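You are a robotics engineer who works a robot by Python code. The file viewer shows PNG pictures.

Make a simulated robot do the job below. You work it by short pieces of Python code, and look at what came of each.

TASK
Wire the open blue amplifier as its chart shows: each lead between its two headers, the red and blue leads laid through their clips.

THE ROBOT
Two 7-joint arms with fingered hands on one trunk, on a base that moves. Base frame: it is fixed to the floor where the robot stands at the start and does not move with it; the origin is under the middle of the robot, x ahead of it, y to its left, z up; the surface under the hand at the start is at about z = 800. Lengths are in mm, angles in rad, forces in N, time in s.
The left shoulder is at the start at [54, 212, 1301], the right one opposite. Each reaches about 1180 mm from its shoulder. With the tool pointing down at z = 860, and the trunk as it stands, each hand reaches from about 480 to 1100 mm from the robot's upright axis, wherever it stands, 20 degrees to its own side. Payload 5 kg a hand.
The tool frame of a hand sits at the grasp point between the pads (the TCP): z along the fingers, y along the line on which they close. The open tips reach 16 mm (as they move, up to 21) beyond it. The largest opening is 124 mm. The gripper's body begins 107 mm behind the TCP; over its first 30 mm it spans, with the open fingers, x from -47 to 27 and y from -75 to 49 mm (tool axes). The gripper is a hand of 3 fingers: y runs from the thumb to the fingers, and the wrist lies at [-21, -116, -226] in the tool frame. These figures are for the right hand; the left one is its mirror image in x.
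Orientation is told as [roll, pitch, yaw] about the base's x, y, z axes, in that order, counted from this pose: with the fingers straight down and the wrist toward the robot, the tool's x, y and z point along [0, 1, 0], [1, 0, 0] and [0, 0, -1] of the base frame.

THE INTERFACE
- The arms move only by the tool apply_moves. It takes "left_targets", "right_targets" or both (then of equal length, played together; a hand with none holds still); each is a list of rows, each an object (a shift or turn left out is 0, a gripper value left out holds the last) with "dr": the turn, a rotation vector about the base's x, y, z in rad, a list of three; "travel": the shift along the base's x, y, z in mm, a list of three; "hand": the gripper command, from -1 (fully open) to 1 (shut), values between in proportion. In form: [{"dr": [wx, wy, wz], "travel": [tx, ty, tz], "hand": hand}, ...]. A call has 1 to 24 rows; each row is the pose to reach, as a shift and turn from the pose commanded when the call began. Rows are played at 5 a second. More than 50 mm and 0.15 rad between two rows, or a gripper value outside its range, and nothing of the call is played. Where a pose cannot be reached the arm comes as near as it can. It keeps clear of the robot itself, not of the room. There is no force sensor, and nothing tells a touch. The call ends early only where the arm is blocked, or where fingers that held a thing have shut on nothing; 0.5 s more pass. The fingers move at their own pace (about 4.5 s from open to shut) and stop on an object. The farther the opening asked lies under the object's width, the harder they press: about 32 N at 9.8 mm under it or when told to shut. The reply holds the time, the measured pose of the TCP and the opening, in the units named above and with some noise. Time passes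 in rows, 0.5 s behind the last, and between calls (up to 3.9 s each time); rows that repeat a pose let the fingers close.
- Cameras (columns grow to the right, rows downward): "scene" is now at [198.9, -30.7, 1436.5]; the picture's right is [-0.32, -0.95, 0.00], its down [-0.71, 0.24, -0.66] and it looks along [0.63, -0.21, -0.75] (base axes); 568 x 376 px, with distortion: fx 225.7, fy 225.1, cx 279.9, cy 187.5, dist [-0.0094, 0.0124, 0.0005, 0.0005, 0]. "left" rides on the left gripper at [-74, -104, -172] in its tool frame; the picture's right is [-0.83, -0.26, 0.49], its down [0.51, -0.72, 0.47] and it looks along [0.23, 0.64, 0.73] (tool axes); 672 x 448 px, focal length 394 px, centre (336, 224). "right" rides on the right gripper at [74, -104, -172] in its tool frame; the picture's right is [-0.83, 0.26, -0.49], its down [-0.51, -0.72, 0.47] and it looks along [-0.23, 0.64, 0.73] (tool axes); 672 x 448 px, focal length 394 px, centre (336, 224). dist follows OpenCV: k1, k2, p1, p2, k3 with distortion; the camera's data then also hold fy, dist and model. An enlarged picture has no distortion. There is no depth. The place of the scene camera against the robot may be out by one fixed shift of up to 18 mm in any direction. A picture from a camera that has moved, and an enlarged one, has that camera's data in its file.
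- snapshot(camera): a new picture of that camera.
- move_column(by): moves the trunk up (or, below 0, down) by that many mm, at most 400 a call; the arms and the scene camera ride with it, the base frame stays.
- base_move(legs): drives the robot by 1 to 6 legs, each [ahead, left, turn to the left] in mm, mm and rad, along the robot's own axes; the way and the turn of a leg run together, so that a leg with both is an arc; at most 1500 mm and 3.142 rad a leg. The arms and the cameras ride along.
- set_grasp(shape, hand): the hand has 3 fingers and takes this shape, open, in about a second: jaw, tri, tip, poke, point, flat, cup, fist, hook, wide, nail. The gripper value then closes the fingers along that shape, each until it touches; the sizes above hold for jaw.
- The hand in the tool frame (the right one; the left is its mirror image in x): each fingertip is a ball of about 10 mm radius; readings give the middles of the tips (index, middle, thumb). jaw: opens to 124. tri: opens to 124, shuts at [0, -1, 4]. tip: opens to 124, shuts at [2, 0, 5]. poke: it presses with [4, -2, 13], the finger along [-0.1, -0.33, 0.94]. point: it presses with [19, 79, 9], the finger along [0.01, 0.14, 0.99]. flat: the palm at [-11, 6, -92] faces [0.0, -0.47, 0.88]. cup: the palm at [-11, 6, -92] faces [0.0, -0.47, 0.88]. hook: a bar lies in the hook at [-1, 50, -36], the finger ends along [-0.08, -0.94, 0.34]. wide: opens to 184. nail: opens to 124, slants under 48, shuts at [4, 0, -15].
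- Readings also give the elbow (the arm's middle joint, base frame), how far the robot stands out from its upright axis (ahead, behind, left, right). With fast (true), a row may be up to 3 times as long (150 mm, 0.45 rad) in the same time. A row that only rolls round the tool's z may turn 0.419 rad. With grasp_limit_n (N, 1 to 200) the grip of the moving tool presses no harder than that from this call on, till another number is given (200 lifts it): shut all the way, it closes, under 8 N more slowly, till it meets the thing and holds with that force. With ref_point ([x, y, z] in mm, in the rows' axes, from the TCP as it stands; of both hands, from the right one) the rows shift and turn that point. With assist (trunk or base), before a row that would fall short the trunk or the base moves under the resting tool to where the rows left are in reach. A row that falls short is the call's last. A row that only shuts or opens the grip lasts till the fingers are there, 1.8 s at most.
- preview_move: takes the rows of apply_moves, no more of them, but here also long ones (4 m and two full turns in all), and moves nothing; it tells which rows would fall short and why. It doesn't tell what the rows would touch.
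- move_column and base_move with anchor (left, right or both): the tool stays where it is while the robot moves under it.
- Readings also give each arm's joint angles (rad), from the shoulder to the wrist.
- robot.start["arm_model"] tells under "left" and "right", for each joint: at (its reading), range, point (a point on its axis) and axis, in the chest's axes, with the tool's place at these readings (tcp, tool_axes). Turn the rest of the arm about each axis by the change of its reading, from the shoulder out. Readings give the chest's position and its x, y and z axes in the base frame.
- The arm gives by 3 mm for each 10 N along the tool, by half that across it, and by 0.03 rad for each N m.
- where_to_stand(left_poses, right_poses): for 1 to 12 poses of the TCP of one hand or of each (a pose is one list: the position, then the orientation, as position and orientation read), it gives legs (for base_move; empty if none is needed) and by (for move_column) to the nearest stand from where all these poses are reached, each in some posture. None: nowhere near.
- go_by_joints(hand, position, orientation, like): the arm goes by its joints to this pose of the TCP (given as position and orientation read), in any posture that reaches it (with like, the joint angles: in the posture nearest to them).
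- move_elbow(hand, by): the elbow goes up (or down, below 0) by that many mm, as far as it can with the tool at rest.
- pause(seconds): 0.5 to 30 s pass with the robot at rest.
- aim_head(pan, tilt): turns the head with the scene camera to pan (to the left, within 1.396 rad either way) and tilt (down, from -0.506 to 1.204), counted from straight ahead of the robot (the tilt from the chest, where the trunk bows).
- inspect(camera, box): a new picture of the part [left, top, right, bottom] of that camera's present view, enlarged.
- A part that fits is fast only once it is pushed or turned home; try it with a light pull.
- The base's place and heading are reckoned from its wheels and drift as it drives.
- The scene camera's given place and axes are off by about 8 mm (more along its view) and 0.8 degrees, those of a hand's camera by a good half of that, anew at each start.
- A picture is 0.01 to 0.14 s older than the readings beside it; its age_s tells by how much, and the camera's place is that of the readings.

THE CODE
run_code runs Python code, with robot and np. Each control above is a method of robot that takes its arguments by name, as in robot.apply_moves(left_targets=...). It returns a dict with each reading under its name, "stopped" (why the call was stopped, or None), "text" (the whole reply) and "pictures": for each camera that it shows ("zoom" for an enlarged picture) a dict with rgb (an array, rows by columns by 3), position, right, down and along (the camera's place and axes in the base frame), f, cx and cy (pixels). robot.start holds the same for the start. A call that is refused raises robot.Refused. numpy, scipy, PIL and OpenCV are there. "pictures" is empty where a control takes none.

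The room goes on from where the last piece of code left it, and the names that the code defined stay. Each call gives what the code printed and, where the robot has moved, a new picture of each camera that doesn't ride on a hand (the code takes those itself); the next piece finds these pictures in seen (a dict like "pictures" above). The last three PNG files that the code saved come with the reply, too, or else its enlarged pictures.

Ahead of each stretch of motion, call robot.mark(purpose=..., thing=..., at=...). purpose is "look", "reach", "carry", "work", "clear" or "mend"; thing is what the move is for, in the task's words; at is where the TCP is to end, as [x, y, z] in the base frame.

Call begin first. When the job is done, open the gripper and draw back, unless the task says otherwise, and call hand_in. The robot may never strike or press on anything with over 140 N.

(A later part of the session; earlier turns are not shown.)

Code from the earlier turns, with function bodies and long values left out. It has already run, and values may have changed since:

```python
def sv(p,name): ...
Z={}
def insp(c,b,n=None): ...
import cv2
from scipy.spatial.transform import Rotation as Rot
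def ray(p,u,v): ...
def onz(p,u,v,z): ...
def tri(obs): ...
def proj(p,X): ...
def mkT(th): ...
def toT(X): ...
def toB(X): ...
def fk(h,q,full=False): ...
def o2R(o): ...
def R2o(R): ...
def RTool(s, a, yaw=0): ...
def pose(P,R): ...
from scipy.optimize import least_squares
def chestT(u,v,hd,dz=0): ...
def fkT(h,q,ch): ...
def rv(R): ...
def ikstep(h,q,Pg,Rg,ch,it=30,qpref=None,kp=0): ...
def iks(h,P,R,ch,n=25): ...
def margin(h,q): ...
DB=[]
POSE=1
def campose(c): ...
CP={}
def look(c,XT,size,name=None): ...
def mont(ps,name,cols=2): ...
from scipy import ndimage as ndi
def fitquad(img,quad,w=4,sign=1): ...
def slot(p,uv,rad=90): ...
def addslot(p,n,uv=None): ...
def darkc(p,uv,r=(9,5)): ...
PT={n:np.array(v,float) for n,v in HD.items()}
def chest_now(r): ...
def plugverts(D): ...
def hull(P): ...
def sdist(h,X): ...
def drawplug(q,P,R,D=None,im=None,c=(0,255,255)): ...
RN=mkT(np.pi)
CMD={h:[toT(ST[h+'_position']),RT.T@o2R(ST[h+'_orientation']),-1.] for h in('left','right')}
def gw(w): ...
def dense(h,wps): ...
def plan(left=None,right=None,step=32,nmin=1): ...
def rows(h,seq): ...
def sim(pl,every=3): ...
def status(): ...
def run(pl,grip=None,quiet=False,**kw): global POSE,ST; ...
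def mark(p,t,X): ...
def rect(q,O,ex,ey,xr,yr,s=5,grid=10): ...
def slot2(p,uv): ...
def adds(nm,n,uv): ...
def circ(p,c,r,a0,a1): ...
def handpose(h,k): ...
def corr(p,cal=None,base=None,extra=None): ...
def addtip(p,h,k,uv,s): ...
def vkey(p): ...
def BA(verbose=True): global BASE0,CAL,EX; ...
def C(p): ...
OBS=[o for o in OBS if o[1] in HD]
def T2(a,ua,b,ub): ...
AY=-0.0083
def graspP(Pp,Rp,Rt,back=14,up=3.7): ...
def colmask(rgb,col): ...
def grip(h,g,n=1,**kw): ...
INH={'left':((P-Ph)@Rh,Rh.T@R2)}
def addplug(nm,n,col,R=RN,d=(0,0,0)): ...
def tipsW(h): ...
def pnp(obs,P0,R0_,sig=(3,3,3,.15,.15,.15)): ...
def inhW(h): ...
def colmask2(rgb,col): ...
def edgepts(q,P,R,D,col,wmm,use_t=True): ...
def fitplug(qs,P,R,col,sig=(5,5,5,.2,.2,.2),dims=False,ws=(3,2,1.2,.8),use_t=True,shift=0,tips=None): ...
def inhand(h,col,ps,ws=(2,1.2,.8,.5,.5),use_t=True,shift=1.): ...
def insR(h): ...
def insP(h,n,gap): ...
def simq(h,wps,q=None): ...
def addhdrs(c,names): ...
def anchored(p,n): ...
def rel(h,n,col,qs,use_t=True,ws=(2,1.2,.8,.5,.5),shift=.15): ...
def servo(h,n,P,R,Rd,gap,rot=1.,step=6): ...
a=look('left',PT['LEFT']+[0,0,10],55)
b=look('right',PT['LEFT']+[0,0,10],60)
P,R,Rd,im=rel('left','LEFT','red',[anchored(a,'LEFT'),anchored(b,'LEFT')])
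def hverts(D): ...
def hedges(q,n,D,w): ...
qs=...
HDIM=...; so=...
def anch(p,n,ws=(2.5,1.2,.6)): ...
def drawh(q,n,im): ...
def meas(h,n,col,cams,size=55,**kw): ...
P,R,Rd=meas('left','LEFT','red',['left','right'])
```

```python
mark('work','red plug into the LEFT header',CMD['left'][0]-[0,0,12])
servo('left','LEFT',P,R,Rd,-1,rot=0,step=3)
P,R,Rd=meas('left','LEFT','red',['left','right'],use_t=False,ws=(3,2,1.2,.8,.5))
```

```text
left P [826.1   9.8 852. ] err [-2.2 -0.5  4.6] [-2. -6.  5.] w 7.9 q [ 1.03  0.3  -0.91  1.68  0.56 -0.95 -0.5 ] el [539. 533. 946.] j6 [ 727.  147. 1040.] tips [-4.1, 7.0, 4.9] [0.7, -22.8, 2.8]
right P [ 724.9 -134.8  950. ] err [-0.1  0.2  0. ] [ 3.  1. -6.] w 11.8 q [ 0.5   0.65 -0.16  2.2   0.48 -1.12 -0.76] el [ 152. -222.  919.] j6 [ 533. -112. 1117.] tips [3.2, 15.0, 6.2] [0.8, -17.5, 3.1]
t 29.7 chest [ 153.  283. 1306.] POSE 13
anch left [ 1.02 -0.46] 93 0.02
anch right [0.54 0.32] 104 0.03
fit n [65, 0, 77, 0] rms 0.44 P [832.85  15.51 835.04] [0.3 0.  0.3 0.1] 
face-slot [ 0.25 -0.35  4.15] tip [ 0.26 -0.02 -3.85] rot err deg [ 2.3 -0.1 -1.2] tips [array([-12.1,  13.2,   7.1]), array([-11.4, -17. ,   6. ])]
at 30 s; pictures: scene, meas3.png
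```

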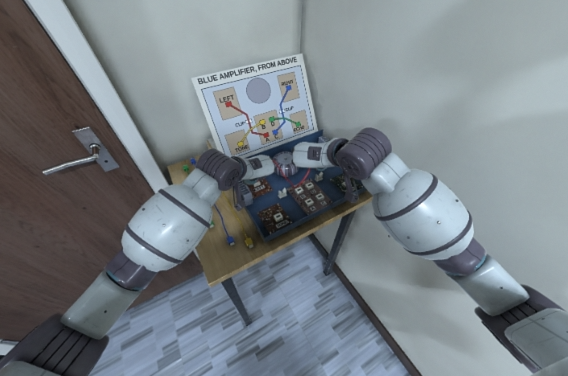

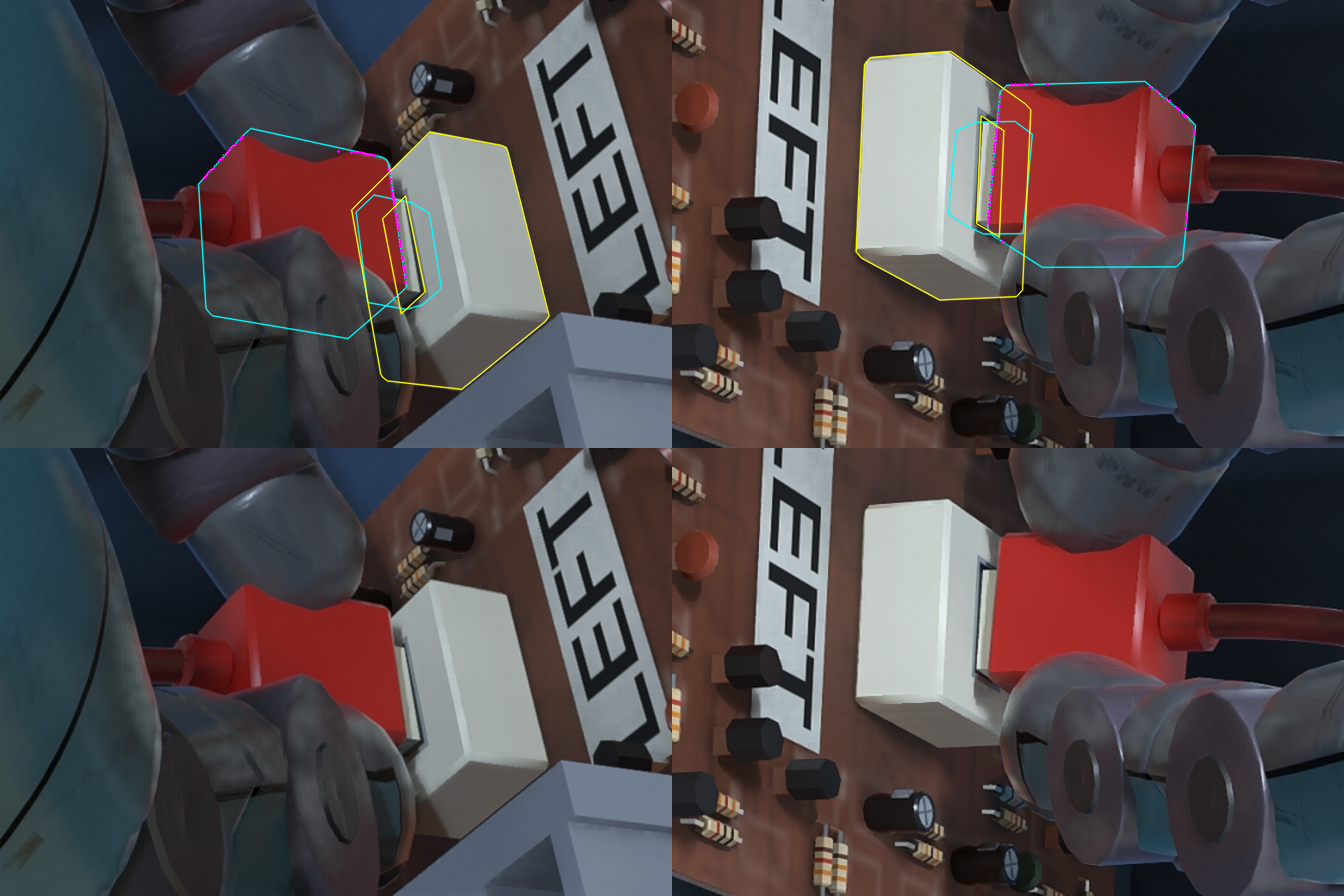

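```python
a=look('left',[810,58,872],70);b=look('right',[810,50,872],90);c=look('scene',[810,50,872],90)
mont([a,b,c,CP[('left',POSE)]],'m1.png')
```

```text
at 30 s; pictures: m1.png
```

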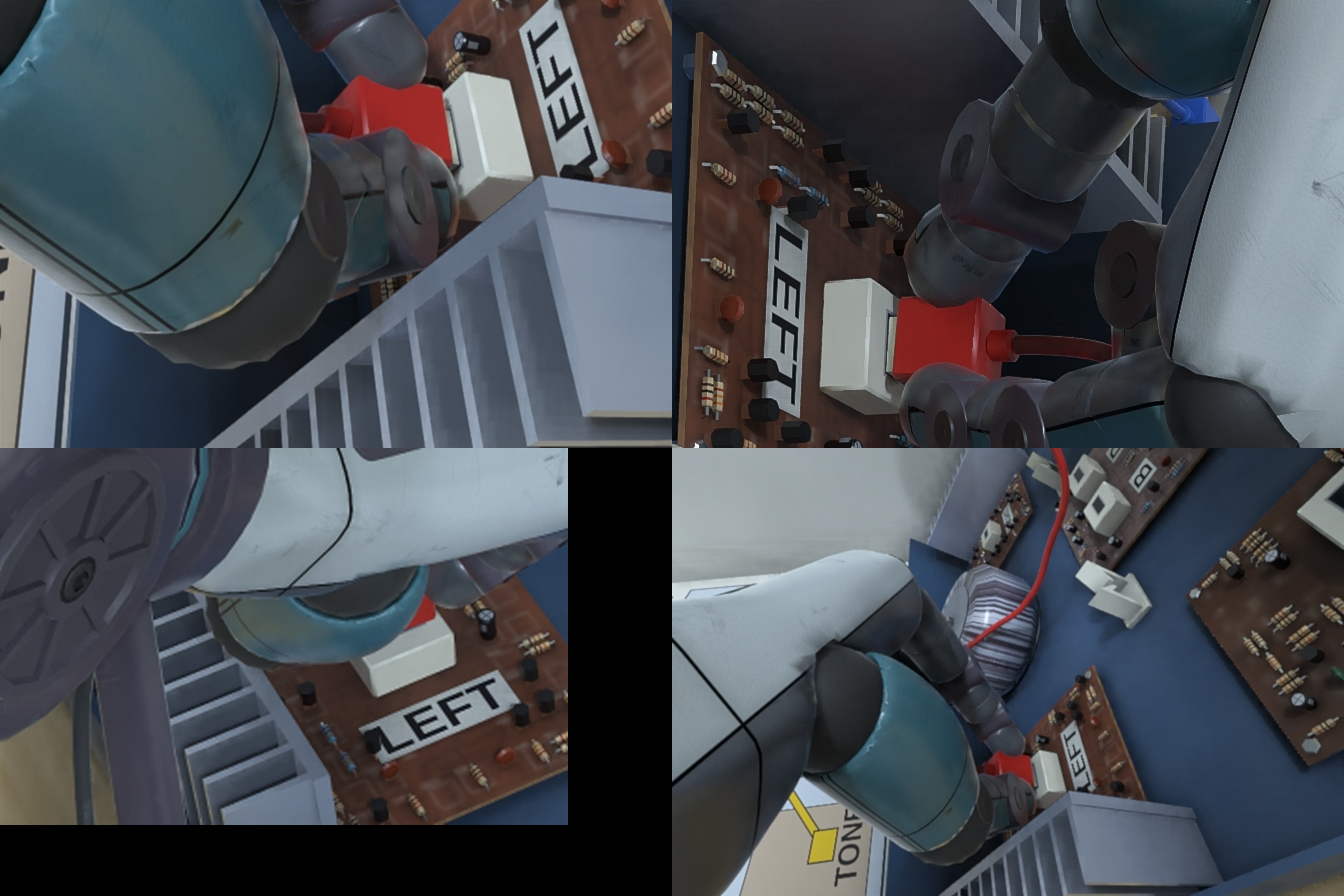

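```python
Ph,Rh=handpose('left',POSE);INH['left']=((P-Ph)@Rh,Rh.T@R)
run(plan(left=[(CMD['left'][0]+[0,0.5,-5],None)],step=2.5))
P,R,Rd=meas('left','LEFT','red',['left','right'],use_t=False,ws=(3,2,1.2,.8,.5))
```

```text
left P [827.1  11.1 847.6] err [-1.2  0.3  5.2] [-3. -7.  4.] w 7.9 q [ 1.02  0.3  -0.91  1.68  0.55 -0.94 -0.5 ] el [534. 536. 946.] j6 [ 726.  147. 1035.] tips [-4.1, 7.0, 4.9] [0.7, -22.8, 2.8]
right P [ 724.2 -134.9  952.4] err [-0.8  0.1  2.4] [ 1. -0. -6.] w 11.8 q [ 0.5   0.65 -0.16  2.2   0.48 -1.12 -0.75] el [ 152. -222.  919.] j6 [ 533. -112. 1117.] tips [3.2, 15.0, 6.2] [0.8, -17.5, 3.1]
t 31.0 chest [ 152.  283. 1306.] POSE 14
anch left [0.57 0.91] 62 0.03
anch right [1.35 0.23] 93 0.03
fit n [64, 0, 76, 0] rms 0.42 P [832.75  15.83 830.78] [ 0.1 -0.   0.1 -0. ] 
face-slot [ 0.15 -0.03 -0.11] tip [ 0.47  0.21 -8.1 ] rot err deg [ 1.7 -2.3 -0.1] tips [array([-12.1,  12.2,   5.8]), array([-11.5, -18. ,   4. ])]
at 31 s; pictures: scene, meas3.png
```

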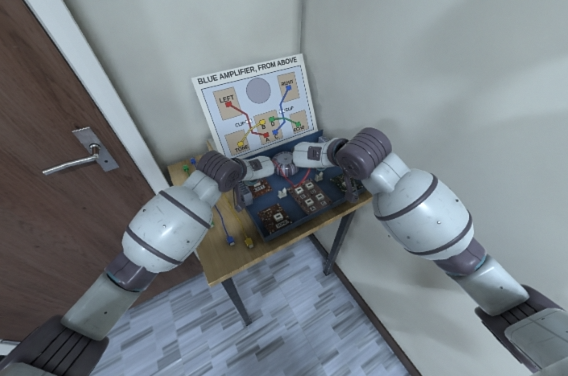

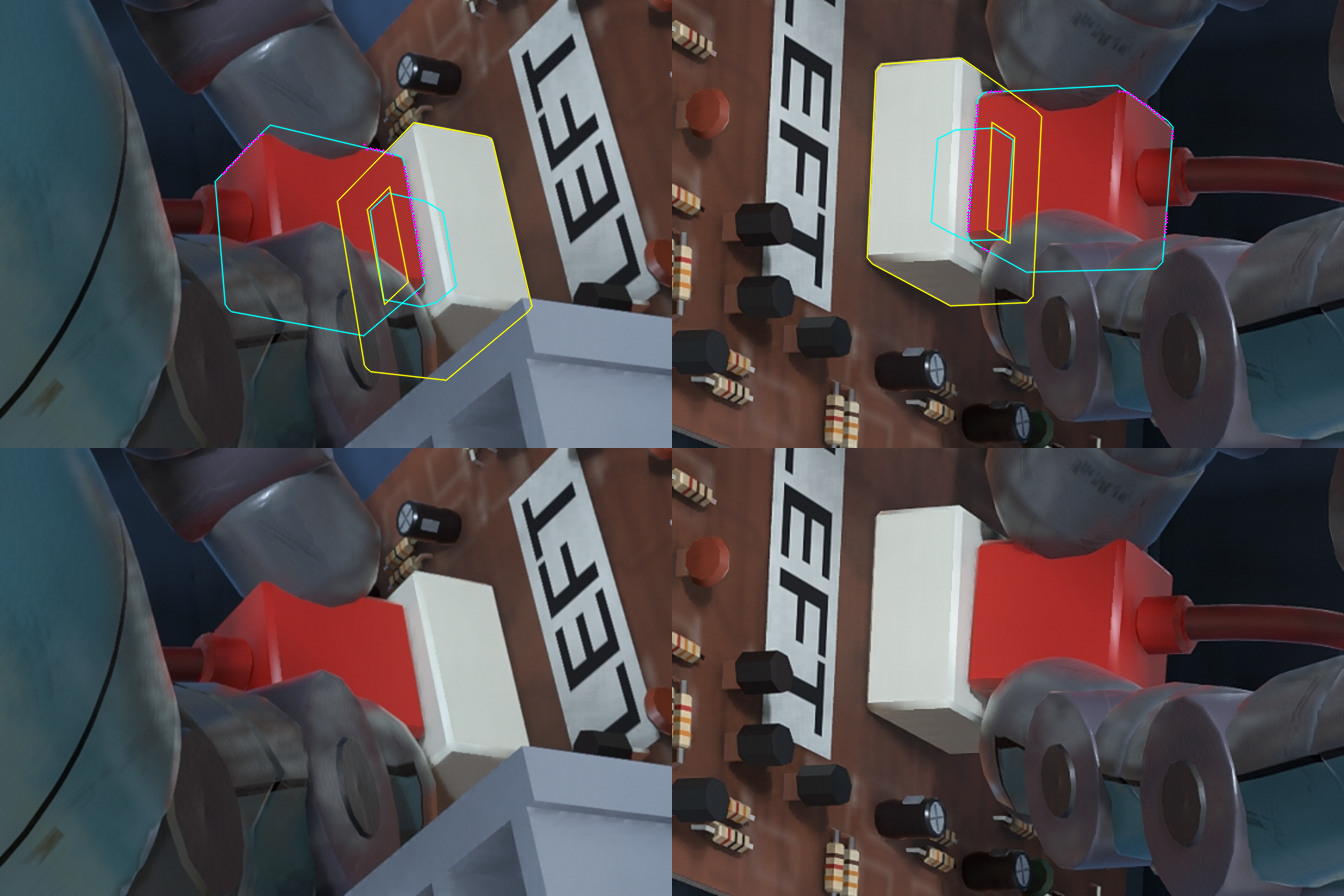

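```python
def setinh(h,P,R):
    Ph,Rh=handpose(h,POSE);INH[h]=((P-Ph)@Rh,Rh.T@R)
setinh('left',P,R)
run(plan(left=[(CMD['left'][0]+[0,0,-2],None)]))
P,R,Rd=meas('left','LEFT','red',['left','right'],use_t=False,ws=(2,1.2,.8,.5))
run(plan(left=[(CMD['left'][0]+[0,0,9],None)],step=4))
P,R,Rd=meas('left','LEFT','red',['left','right'],use_t=False,ws=(2,1.2,.8,.5))
```

```text
left P [827.3  11.1 847.5] err [-1.1  0.2  7.1] [-3. -7.  4.] w 8.0 q [ 1.02  0.3  -0.91  1.68  0.56 -0.94 -0.5 ] el [531. 533. 945.] j6 [ 728.  148. 1037.] tips [-4.1, 7.0, 4.9] [0.7, -22.8, 2.8]
right P [ 724.  -134.8  952.4] err [-1.   0.2  2.4] [ 1. -0. -6.] w 11.8 q [ 0.5   0.65 -0.16  2.2   0.48 -1.12 -0.75] el [ 152. -222.  919.] j6 [ 533. -112. 1118.] tips [3.2, 15.0, 6.2] [0.8, -17.5, 3.1]
t 31.5 chest [ 153.  284. 1307.] POSE 15
anch left [0.51 0.85] 62 0.02
anch right [1.22 0.34] 93 0.04
fit n [65, 0, 76, 0] rms 0.41 P [832.72  15.79 830.73] [ 0.1 -0.   0.1 -0. ] 
face-slot [ 0.12 -0.07 -0.17] tip [ 0.39  0.11 -8.16] rot err deg [ 1.3 -2.  -0.2] tips [array([-11.9,  12.3,   5.7]), array([-11.6, -17.9,   4. ])]
left P [829.4  11.  848.9] err [ 1.1  0.1 -0.5] [ 1. -1.  3.] w 7.6 q [ 1.03  0.3  -0.91  1.68  0.56 -0.95 -0.5 ] el [535. 533. 944.] j6 [ 729.  148. 1039.] tips [-4.1, 7.0, 4.9] [0.4, -22.3, 2.9]
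right P [ 726.3 -135.6  951.9] err [ 1.3 -0.6  1.9] [ 2.  1. -6.] w 11.8 q [ 0.5   0.65 -0.16  2.2   0.48 -1.12 -0.75] el [ 155. -224.  924.] j6 [ 534. -111. 1118.] tips [3.2, 15.0, 6.2] [0.8, -17.5, 3.1]
t 32.7 chest [ 154.  284. 1307.] POSE 16
anch left [-0.07  0.64] 61 0.04
anch right [0.66 0.08] 98 0.03
fit n [64, 0, 81, 0] rms 0.59 P [833.05  15.62 830.9 ] [ 0.2 -0.   0.2  0. ] 
face-slot [ 0.45 -0.24  0.  ] tip [ 0.49 -0.31 -8.  ] rot err deg [-0.5 -0.3 -0.4] tips [array([-13.1,  12.9,   4.7]), array([-13.7, -16.8,   3.2])]
at 33 s; pictures: scene, meas0.png, meas2.png
```

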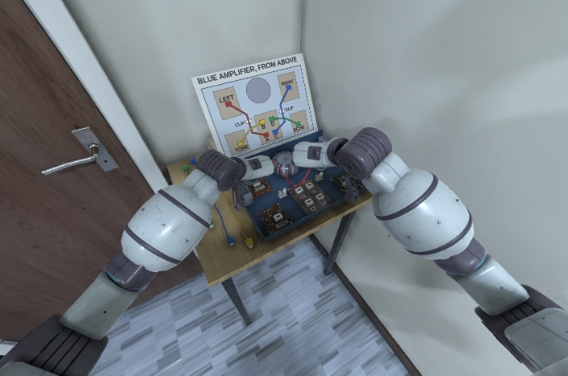

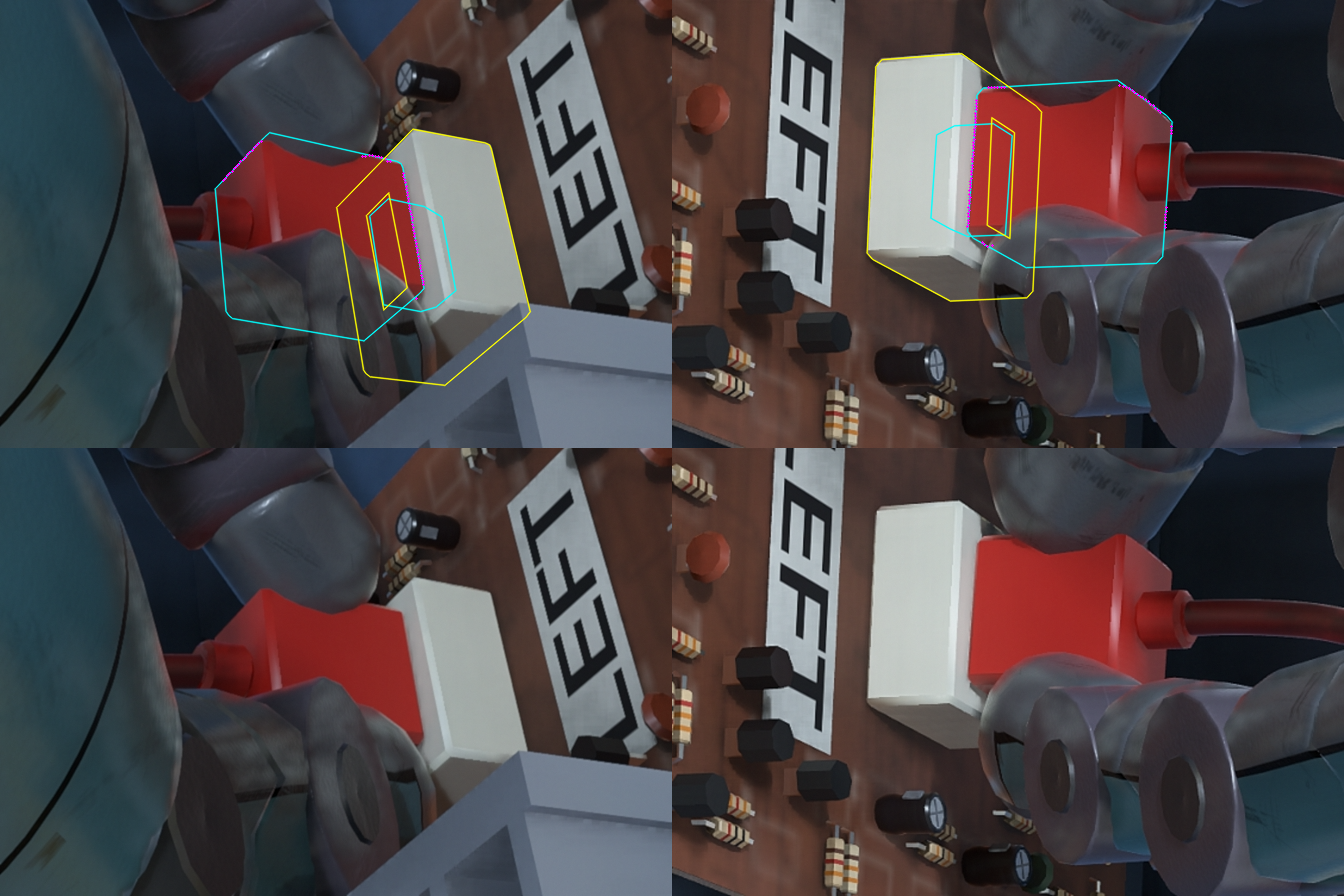

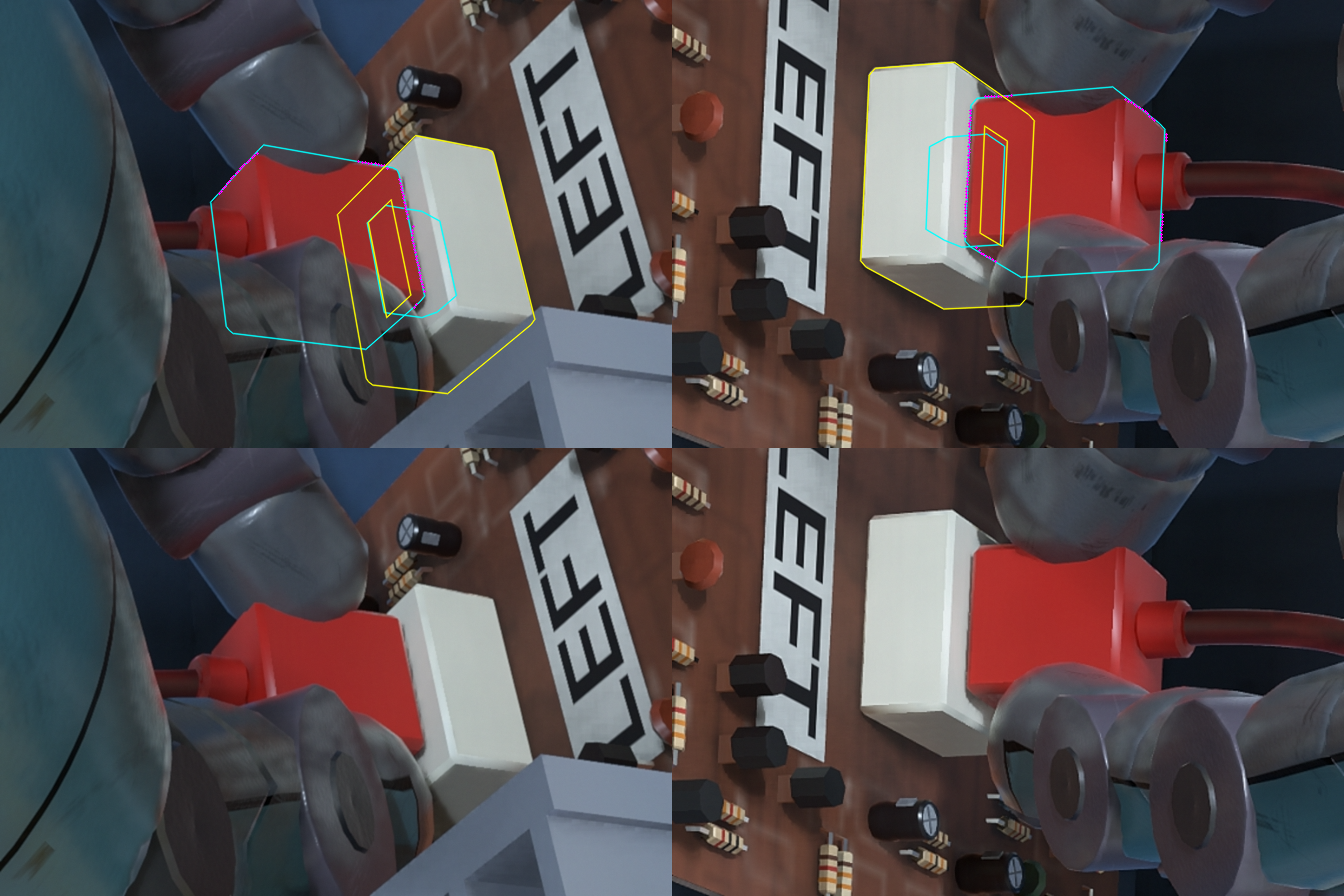

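```python
run(plan(left=[(CMD['left'][0]+[0,0,1.8],None)]))
P,R,Rd=meas('left','LEFT','red',['left','right'],use_t=False,ws=(2,1.2,.8,.5))
if P[2]-PT['LEFT'][2]<.5:
    mark('clear','red plug in the LEFT header',CMD['left'][0]+[-40,0,50])
    run(plan(left=[(CMD['left'][0]+[0,0,-1.8],None)]*1,nmin=4),grip=dict(left=gw(34)))
    a=look('right',[825,30,860],90)
    run(plan(left=[(CMD['left'][0]+[-10,-1,9],None),(CMD['left'][0]+[-40,0,50],None)],step=16))
    b=look('right',PT['LEFT']+[0,0,10],55);mont([a,b,CP[('right',POSE)],look('scene',[760,-70,850],250)],'m1.png')
```

```text
left P [828.3   9.9 849.3] err [-0.  -0.9 -1.9] [-1. -1.  5.] w 7.6 q [ 1.03  0.3  -0.91  1.68  0.56 -0.95 -0.5 ] el [534. 534. 946.] j6 [ 730.  148. 1040.] tips [-4.1, 7.0, 4.9] [-0.7, -23.6, 2.3]
right P [ 726.4 -135.3  951.7] err [ 1.4 -0.3  1.7] [ 2.  1. -6.] w 11.8 q [ 0.5   0.65 -0.16  2.2   0.48 -1.12 -0.75] el [ 155. -222.  924.] j6 [ 534. -112. 1117.] tips [3.2, 15.0, 6.2] [0.8, -17.5, 3.1]
t 33.5 chest [ 154.  284. 1307.] POSE 17
anch left [ 1.5  -0.78] 62 0.02
anch right [0.97 0.11] 100 0.02
fit n [50, 0, 86, 0] rms 0.64 P [833.13  15.95 831.3 ] [ 0.1 -0.1  0.1 -0. ] 
face-slot [0.53 0.09 0.41] tip [ 0.79  0.21 -7.59] rot err deg [ 0.8 -1.9  3.5] tips [array([-13. ,  13.3,   5.9]), array([-12.6, -17.5,   3.8])]
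left P [828.    7.2 851.9] err [-0.3 -3.6  2.5] [ 3. -1.  5.] w 39.7 q [ 1.03  0.29 -0.91  1.68  0.55 -0.95 -0.49] el [537. 532. 944.] j6 [ 729.  143. 1041.] tips [-1.8, 27.0, 4.9] [1.1, -32.0, 4.2]
right P [ 725.4 -136.   951.4] err [ 0.4 -1.   1.4] [ 2.  1. -6.] w 11.8 q [ 0.5   0.65 -0.16  2.2   0.48 -1.12 -0.75] el [ 155. -222.  924.] j6 [ 535. -112. 1116.] tips [3.2, 15.0, 6.2] [0.8, -17.5, 3.1]
t 35.7 chest [ 154.  283. 1307.] POSE 18
left P [788.4  11.5 898.8] err [ 0.1  0.7 -0.6] [-2. -4.  3.] w 37.3 q [ 1.02  0.3  -0.9   1.83  0.52 -1.07 -0.42] el [533. 538. 943.] j6 [ 688.  148. 1088.] tips [-1.8, 27.0, 4.9] [-0.5, -28.4, 4.1]
right P [ 724.4 -135.   951.1] err [-0.6  0.   1.1] [ 2.  1. -6.] w 11.8 q [ 0.5   0.65 -0.16  2.2   0.48 -1.12 -0.75] el [ 155. -222.  924.] j6 [ 534. -112. 1117.] tips [3.2, 15.0, 6.2] [0.8, -17.5, 3.1]
t 37.2 chest [ 154.  283. 1307.] POSE 19
at 37 s; pictures: scene, meas4.png, m1.png
```

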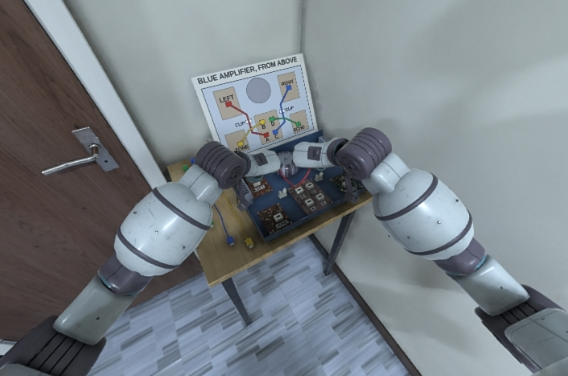

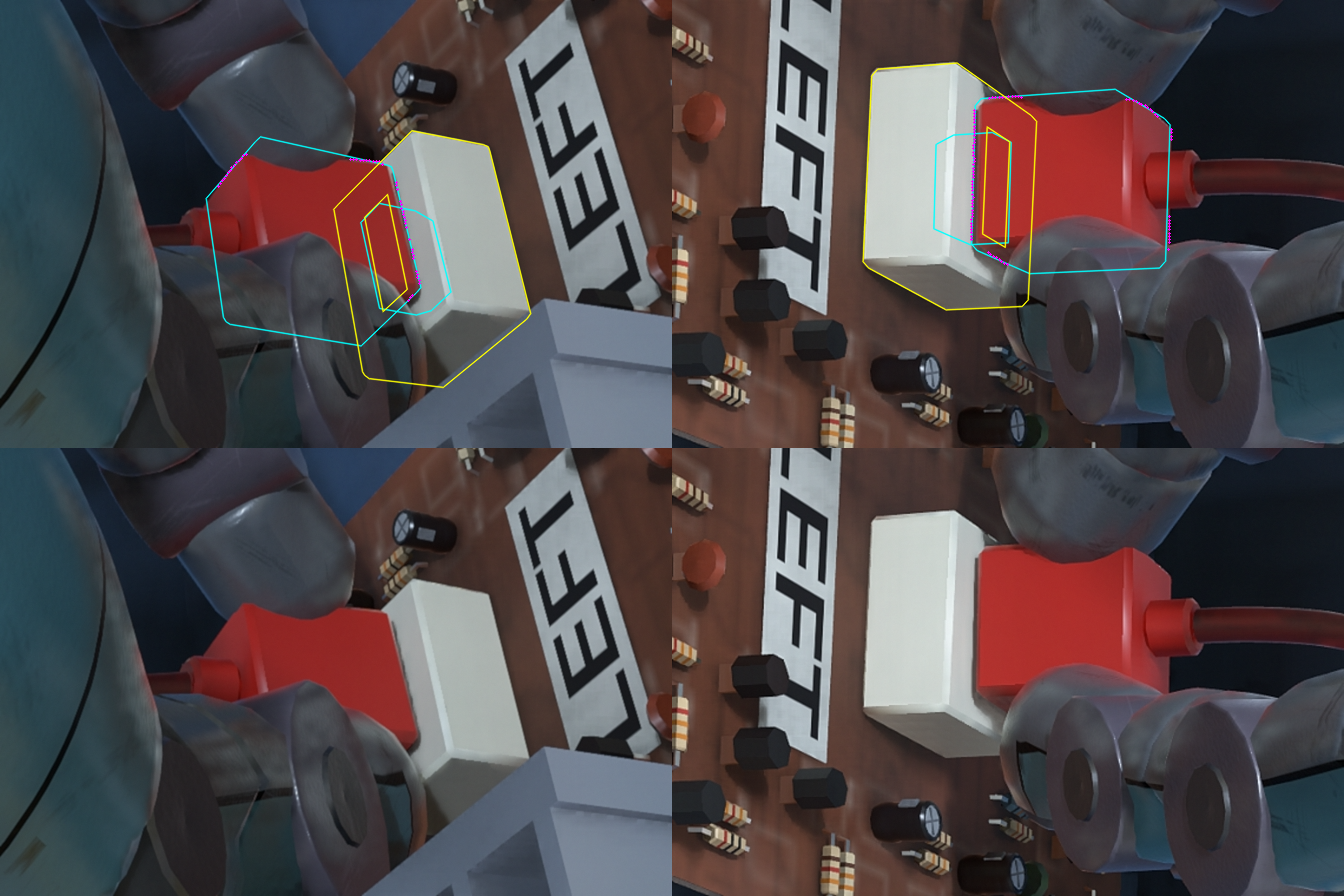

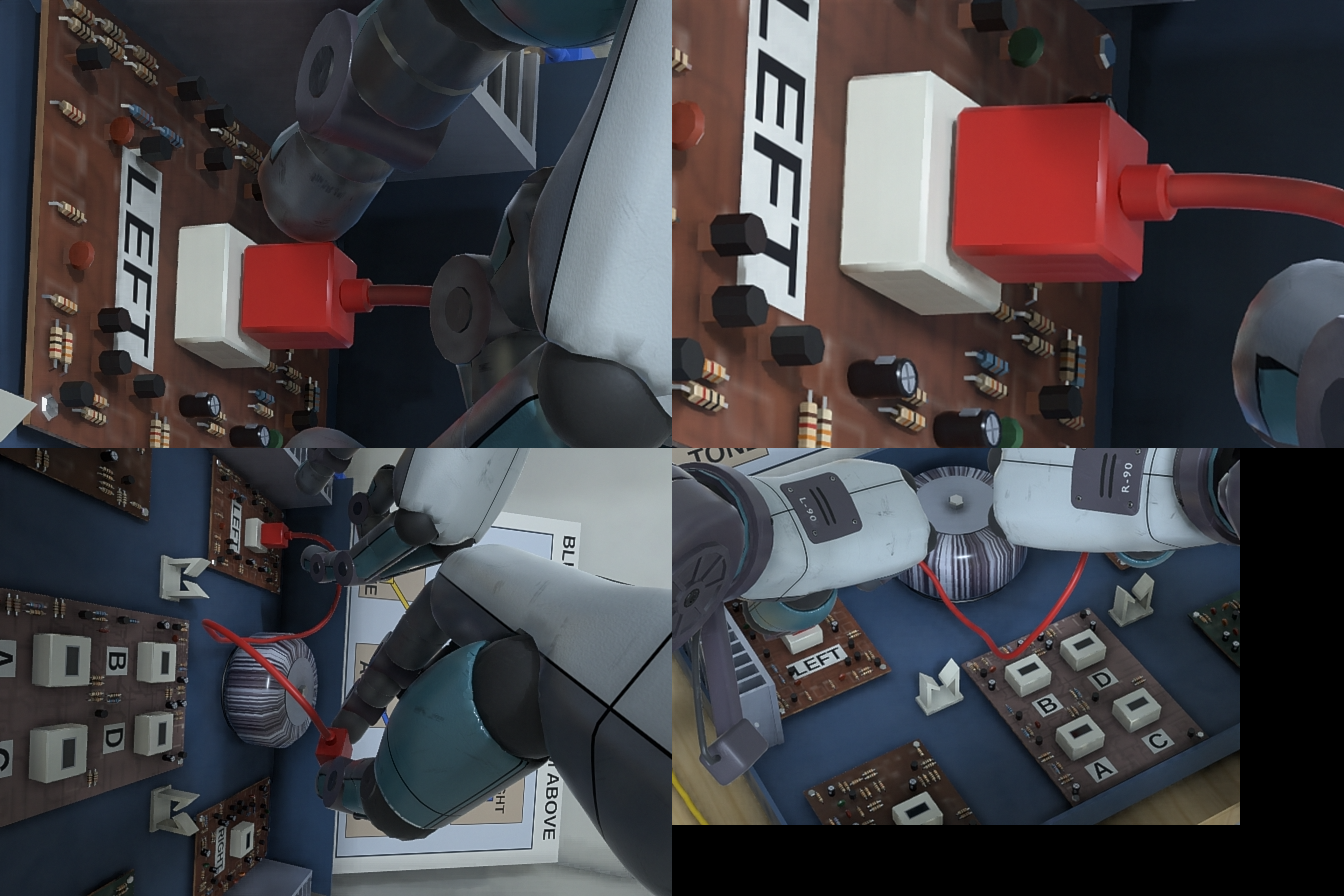

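```python
def seat(n,col,cams):
    x=np.array([0,0,-1.]);y=mkT(AY)@[0,1,0];Rd=np.stack([x,y,np.cross(x,y)],1);out=[]
    for c in cams:
        p=look(c,PT[n]+[0,0,6],50)
        if p is None:continue
        q=anch(p,n);P,R,_,im=fitplug([q],PT[n],Rd,col,sig=(.03,.03,2,.01,.01,.02),ws=(2,1.2,.8,.5),use_t=False);print('SEAT',n,c,(P-PT[n]).round(2),np.degrees(rv(R@Rd.T)).round(1));out+=[drawh(q,n,im[0]),p]
    return out
mont(seat('LEFT','red',['left','right']),'m1.png')
```

```text
anch left [-0.22  0.24] 110 0.02
fit n [90, 0] rms 0.88 P [832.6   15.86 832.12] [ 0. -0.] 
SEAT LEFT left [0.   0.   1.23] [-0.2  0.3  2.9]
anch right [0.58 0.06] 111 0.03
fit n [116, 0] rms 0.91 P [832.64  15.73 831.81] [-0. -0.] 
SEAT LEFT right [ 0.04 -0.13  0.92] [1.8 1.7 1.5]
at 37 s; pictures: m1.png
```

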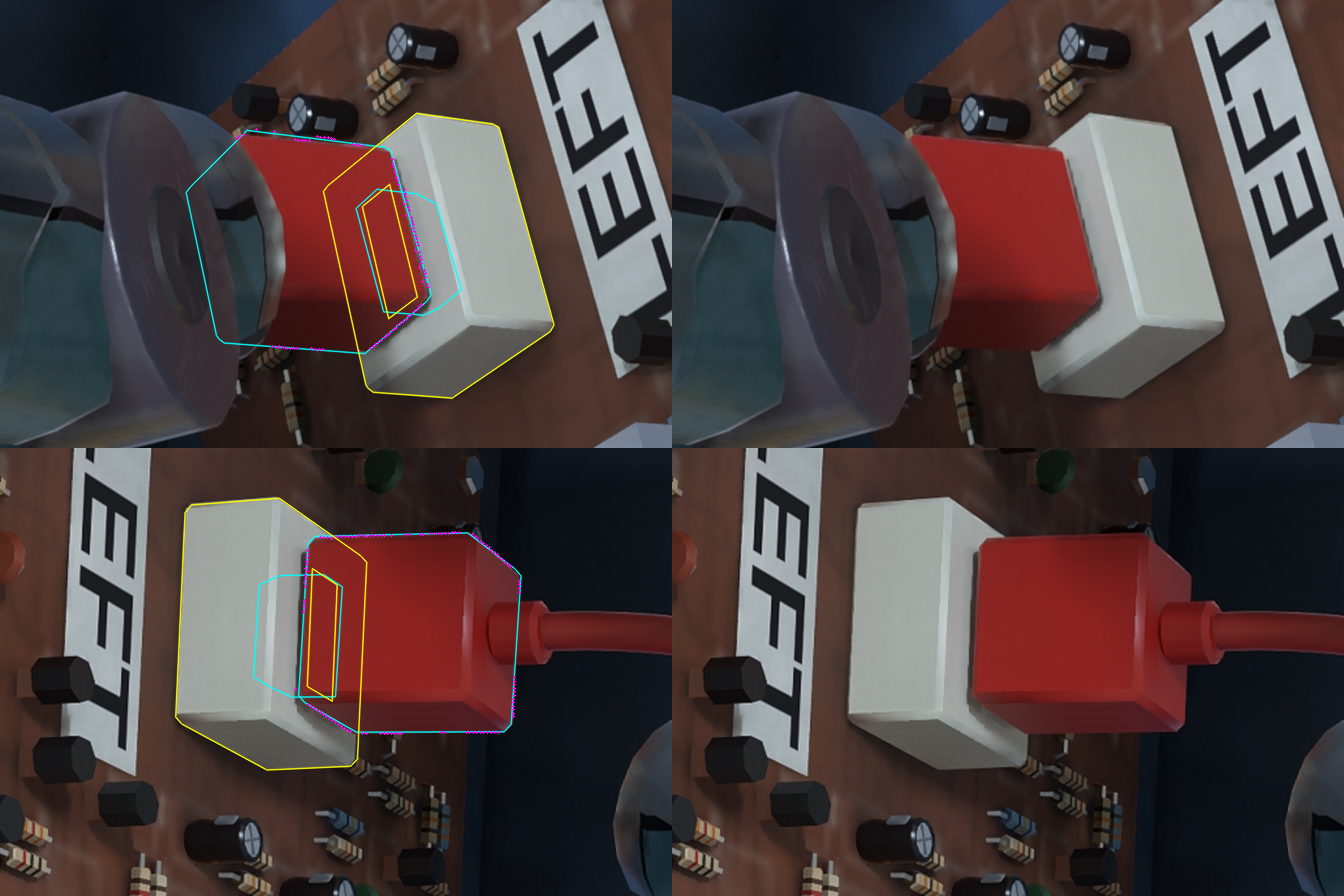

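```python
q=C(Z['s1_bn']);PR={}
for n,col,uv in(('P_bn','blue',(147,190)),('P_yn','yellow',(385,215))):
    X=onz(q,*uv,814);P,R,_,im=fitplug([q],[X[0]-10,X[1],807],RN,col,sig=(3,3,.02,.002,.002,.1),ws=(3,2,1.2,.8,.5));PT[n]=P;PR[n]=R;print(n,R[:,0])
RA=insR('right');HA=insP('right','A',24)
RgL=RTool(-1,-48);GB=graspP(PT['P_bn'],RN,RgL,back=13)
pl=plan(left=[([765,45,940],RTool(-1,22)),([720,150,945],RTool(-1,-15)),(GB+[8,0,30],RgL)],
 right=[([715,-150,965],RTool(1,40,-75)),([690,-140,955],RTool(-1,22,50)),(HA+[0,-5,40],RA),(HA,RA)]);sim(pl,3)
```

```text
fit n [119, 88] rms 0.54 P [664.12 183.59 807.  ] [ 0. -0.] 
P_bn [-1.     0.015  0.001]
fit n [89, 87] rms 0.57 P [629.4  138.09 807.  ] [0. 0.] 
P_yn [-0.999  0.033  0.   ]
left 30
  2 ok [774.  30. 929.] [ 1.08  0.32 -0.89  1.87  0.65 -1.22 -0.42] el [556. 541. 966.] j6 [ 695.  156. 1135.] cam [ 632.  139. 1046.]
  5 ok [759.  57. 941.] [ 1.12  0.34 -0.85  1.88  0.79 -1.34 -0.41] el [567. 550. 979.] j6 [ 709.  172. 1162.] cam [ 635.  161. 1081.]
  8 ok [747.  85. 943.] [ 1.11  0.37 -0.8   1.88  0.95 -1.4  -0.4 ] el [566. 566. 981.] j6 [ 731.  200. 1169.] cam [ 646.  189. 1100.]
  11 ok [737. 112. 944.] [ 1.1   0.4  -0.74  1.85  1.1  -1.46 -0.39] el [563. 580. 982.] j6 [ 754.  228. 1170.] cam [ 660.  216. 1115.]
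  14 ok [728. 135. 945.] [ 1.09  0.42 -0.7   1.81  1.23 -1.52 -0.37] el [560. 590. 982.] j6 [ 778.  251. 1166.] cam [ 677.  239. 1125.]
  17 ok [719. 152. 945.] [ 1.08  0.42 -0.67  1.76  1.35 -1.57 -0.35] el [558. 593. 981.] j6 [ 802.  267. 1156.] cam [ 695.  256. 1131.]
  20 ok [710. 164. 933.] [ 1.06  0.42 -0.65  1.69  1.45 -1.61 -0.34] el [552. 594. 975.] j6 [ 823.  279. 1129.] cam [ 714.  268. 1121.]
  23 ok [702. 174. 907.] [ 1.03  0.41 -0.64  1.61  1.53 -1.64 -0.35] el [542. 592. 964.] j6 [ 843.  290. 1084.] cam [ 734.  278. 1092.]
  26 ok [694. 181. 872.] [ 1.    0.39 -0.64  1.49  1.6  -1.67 -0.38] el [531. 585. 952.] j6 [ 859.  297. 1026.] cam [ 753.  285. 1050.]
  29 ok [688. 184. 843.] [ 0.98  0.37 -0.64  1.39  1.64 -1.69 -0.4 ] el [525. 575. 944.] j6 [870. 299. 978.] cam [ 766.  288. 1013.]
right 30
  2 ok [ 721. -144.  959.] [ 0.54  0.55 -0.16  2.22  0.28 -1.3  -0.59] el [ 182. -188.  901.] j6 [ 545.  -87. 1133.] cam [ 539.  -54. 1029.]
  5 ok [ 715. -150.  965.] [ 0.62  0.42 -0.18  2.2   0.05 -1.54 -0.39] el [ 228. -143.  884.] j6 [ 570.  -57. 1152.] cam [ 572.  -15. 1050.]
  8 ok [ 709. -149.  964.] [ 0.62  0.32 -0.06  2.19  0.06 -1.6  -0.23] el [ 242. -102.  868.] j6 [ 570.  -77. 1165.] cam [ 588.  -13. 1077.]
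  11 ok [ 704. -147.  963.] [ 0.62  0.21  0.06  2.19  0.08 -1.66 -0.06] el [256. -59. 857.] j6 [ 566.  -99. 1170.] cam [ 603.  -21. 1103.]
  14 ok [ 699. -145.  960.] [ 0.63  0.1   0.18  2.19  0.09 -1.7   0.1 ] el [268. -13. 849.] j6 [ 555. -122. 1169.] cam [ 612.  -39. 1124.]
  17 ok [ 692. -141.  956.] [ 0.63 -0.01  0.31  2.2   0.1  -1.72  0.27] el [279.  34. 846.] j6 [ 539. -141. 1159.] cam [ 614.  -63. 1140.]
  20 ok [ 681. -134.  951.] [ 0.56 -0.14  0.34  2.27 -0.05 -1.61  0.46] el [261. 102. 840.] j6 [ 511. -109. 1138.] cam [ 606.  -53. 1134.]
  23 ok [ 665. -121.  940.] [ 0.46 -0.32  0.3   2.34 -0.31 -1.41  0.67] el [229. 194. 847.] j6 [ 489.  -51. 1110.] cam [ 596.  -26. 1119.]
  26 ok [ 654. -106.  919.] [ 0.33 -0.4   0.19  2.33 -0.59 -1.23  1.07] el [183. 245. 856.] j6 [ 488.    9. 1074.] cam [ 595.   -0. 1096.]
  29 ok [653. -97. 869.] [ 0.24 -0.4   0.14  2.25 -0.7  -1.12  1.31] el [147. 254. 857.] j6 [ 493.   32. 1020.] cam [ 598.   12. 1046.]
every row is in reach
left fingertips at the last pose, as now bent (base frame): [[696.0, -79.0, 842.0], [760.0, -68.0, 872.0], [717.0, -26.0, 841.0]]
right fingertips at the last pose, as now bent (base frame): [[584.0, -323.0, 868.0], [531.0, -281.0, 914.0], [594.0, -291.0, 869.0]]
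at 37 s; pictures: scene
```

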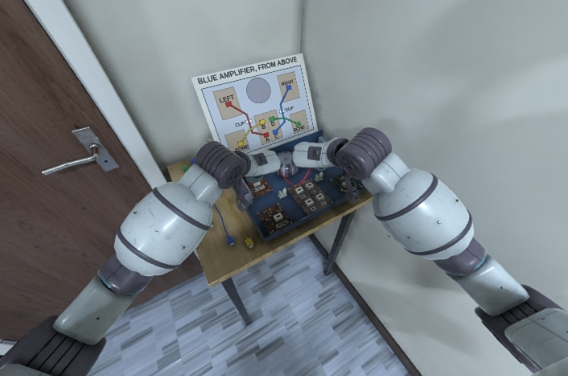

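```python
def sl(R1,R2,t): return cv2.Rodrigues(t*Rot.from_matrix(R2@R1.T).as_rotvec())[0]@R1
Rc=CMD['right'][1];print(Rot.from_matrix(RA@Rc.T).as_rotvec())
pl=plan(left=[([765,45,940],RTool(-1,22)),([720,150,945],RTool(-1,-15)),(GB+[8,0,30],RgL)],
 right=[([715,-155,965],sl(Rc,RA,.3)),([690,-140,960],sl(Rc,RA,.7)),(HA+[0,-5,40],RA),(HA,RA)]);sim({'right':pl['right']},3)
if Rot.from_matrix(RA@Rc.T).as_rotvec()[2]<0:
    mark('carry','red lead to header A',insP('right','A',0))
    run(pl,grip=dict(left=gw(32)))
    Pr,Rr=inhW('right');a=look('right',Pr-[0,0,5],70);b=look('left',Pr-[0,0,5],70);c=look('scene',Pr-[0,0,5],70)
    mont([a,b,c,CP[('right',POSE)],CP[('left',POSE)],look('scene',[760,-70,850],250)],'m1.png',3)
```

```text
[ 1.78  -0.802 -1.812]
right 27
  2 ok [ 723. -144.  957.] [ 0.45  0.55 -0.08  2.21  0.4  -1.1  -0.61] el [ 145. -187.  897.] j6 [ 524. -115. 1113.] cam [ 529.  -73. 1012.]
  5 ok [ 718. -153.  963.] [ 0.42  0.4   0.03  2.24  0.27 -1.1  -0.43] el [ 145. -121.  861.] j6 [ 513. -112. 1108.] cam [ 538.  -51. 1019.]
  8 ok [ 713. -155.  965.] [ 0.4   0.21  0.1   2.26  0.12 -1.1  -0.25] el [155. -40. 834.] j6 [ 505.  -98. 1099.] cam [ 553.  -28. 1029.]
  11 ok [ 707. -152.  964.] [ 0.4   0.01  0.17  2.28 -0.04 -1.09 -0.07] el [173.  50. 823.] j6 [ 500.  -77. 1092.] cam [ 570.   -7. 1044.]
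  14 ok [ 699. -146.  962.] [ 0.41 -0.19  0.23  2.3  -0.21 -1.07  0.1 ] el [197. 142. 831.] j6 [ 498.  -54. 1089.] cam [ 587.    6. 1063.]
  17 ok [ 689. -139.  960.] [ 0.43 -0.39  0.29  2.31 -0.37 -1.04  0.29] el [225. 229. 857.] j6 [ 499.  -31. 1089.] cam [ 600.   11. 1084.]
  20 ok [ 671. -125.  948.] [ 0.37 -0.4   0.22  2.33 -0.54 -1.1   0.7 ] el [202. 240. 857.] j6 [ 493.   -4. 1085.] cam [ 601.   13. 1097.]
  23 ok [ 654. -106.  922.] [ 0.31 -0.4   0.15  2.32 -0.67 -1.18  1.12] el [175. 248. 856.] j6 [ 490.   21. 1069.] cam [ 597.   11. 1092.]
  26 ok [653. -97. 869.] [ 0.24 -0.4   0.14  2.25 -0.7  -1.12  1.31] el [147. 254. 857.] j6 [ 493.   32. 1020.] cam [ 598.   12. 1046.]
every row is in reach
right fingertips at the last pose, as now bent (base frame): [[584.0, -323.0, 868.0], [531.0, -281.0, 914.0], [594.0, -291.0, 869.0]]
left P [687.8 183.9 843.6] err [-0.3  0.3  0.2] [ 5. -1.  1.] w 30.7 q [ 0.98  0.37 -0.64  1.39  1.64 -1.69 -0.4 ] el [527. 574. 945.] j6 [869. 300. 979.] tips [-1.7, 26.4, 5.6] [0.1, -27.5, 4.4]
right P [653.2 -97.6 869.1] err [ 0.6 -1.1 -0.4] [ 1.  1. -1.] w 12.7 q [ 0.27  0.25 -0.24  2.25 -0.56 -1.54  1.88] el [ 94. -32. 832.] j6 [ 493.   32. 1020.] tips [2.6, 14.5, 5.4] [1.0, -18.3, 3.9]
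t 43.5 chest [ 153.  285. 1307.] POSE 21
at 44 s; pictures: scene
```

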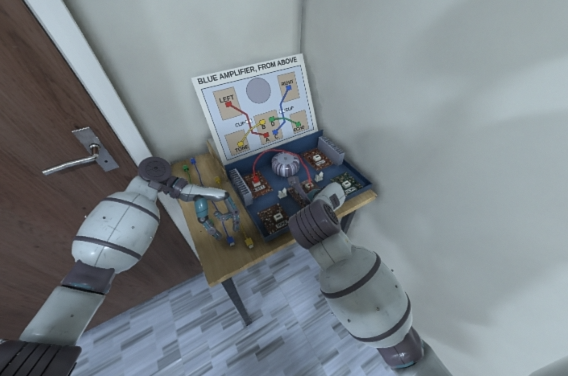

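View /workdir/runs/start0/m1.png

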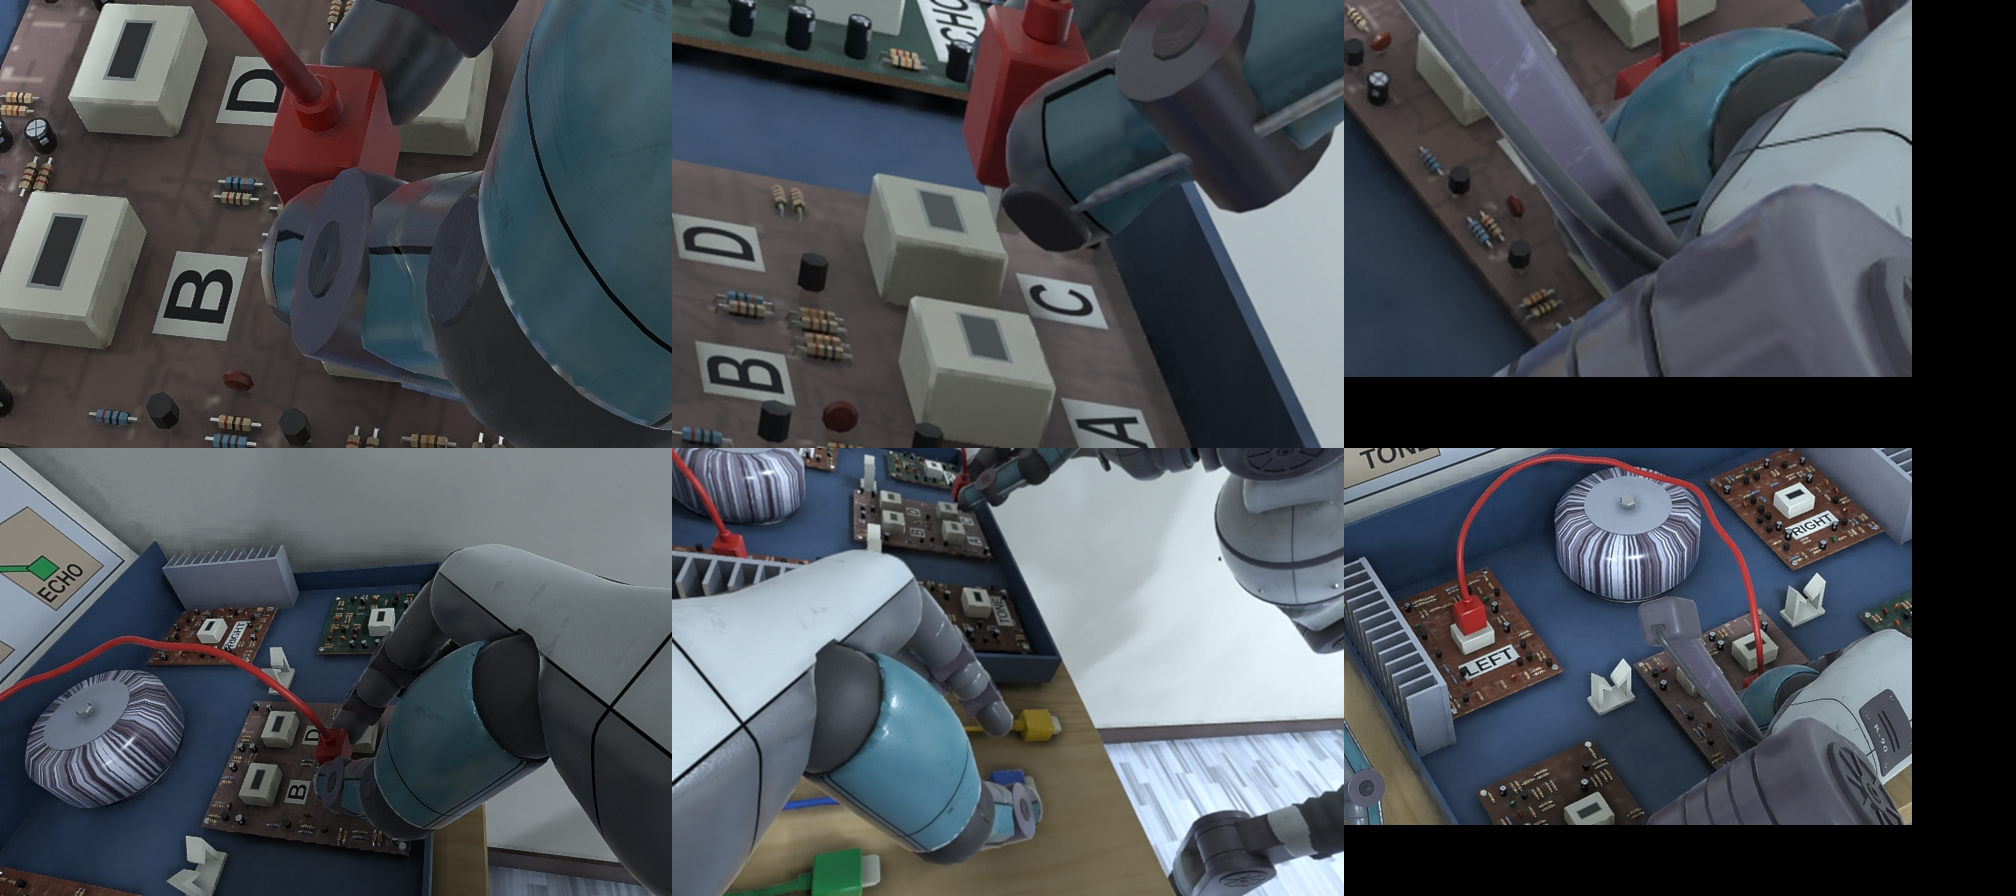

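```python
addhdrs('right',['B','D','RIGHT']);addhdrs('left',['A','B','C','D','TONE']);BA(False)
def viewanch(c,X,size,names):
    p=look(c,X,size);q=C(p);ds=[]
    for n in names:
        z=look(c,PT[n]-[0,0,5],48);qa=anch(z,n);q0=C(z);ds.append(qa['position']-q0['position'])
    q['position']=q['position']+np.mean(ds,0);return p,q
NM=[0]
def out(ims,cols=2):
    NM[0]+=1;mont(ims,'o%d.png'%NM[0],cols)
def meas(h,n,col,anchors,size=55,**kw):
    Pp,Rp=inhW(h);pq=[viewanch(c,(PT[n]+Pp)/2+[0,0,8],size+max(0,Pp[2]-PT[n][2]-12),ns) for c,ns in anchors.items()];qs=[x[1] for x in pq]
    P,R,Rd,im=rel(h,n,col,qs,**kw);out([drawh(q,n,i) for q,i in zip(qs,im)]+[x[0] for x in pq],2);setinh(h,P,R);return P,R,Rd
P,R,Rd=meas('right','A','red',dict(right=['B','D'],left=['A']),use_t=False,ws=(3,2,1.2,.8,.5,.5))
```

```text
r21_B [-0.29  2.36] 1.08 True
r21_D [-0.15  2.11] 1.09 True
r21_RIGHT [-0.02  1.04] 1.05 True
l21_A [0.13 0.22] 1.06 True
l21_B [-0.01  0.45] 1.07 True
l21_C [0.07 0.17] 1.05 True
l21_D [-0.03  0.34] 1.08 True
l21_TONE [0.15 0.42] 1.05 True
cost 64.69940674375664 102 [0.524 0.429 2.541]
anch right [0.03 0.05] 157 0.02
anch right [0.03 0.09] 151 0.07
anch left [-0.01  0.18] 136 0.06
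fit n [81, 0, 80, 0] rms 0.56 P [661.6  -96.98 857.87] [-0.1 -0.1  0.   0.1] 
face-slot [ 0.61 -2.06 26.82] tip [ 0.69 -2.11 18.83] rot err deg [-0.3 -0.6 -1.2] tips [array([-9.5, 15.2,  3.6]), array([ -9.8, -17.7,   4.1])]
at 44 s; pictures: o1.png
```

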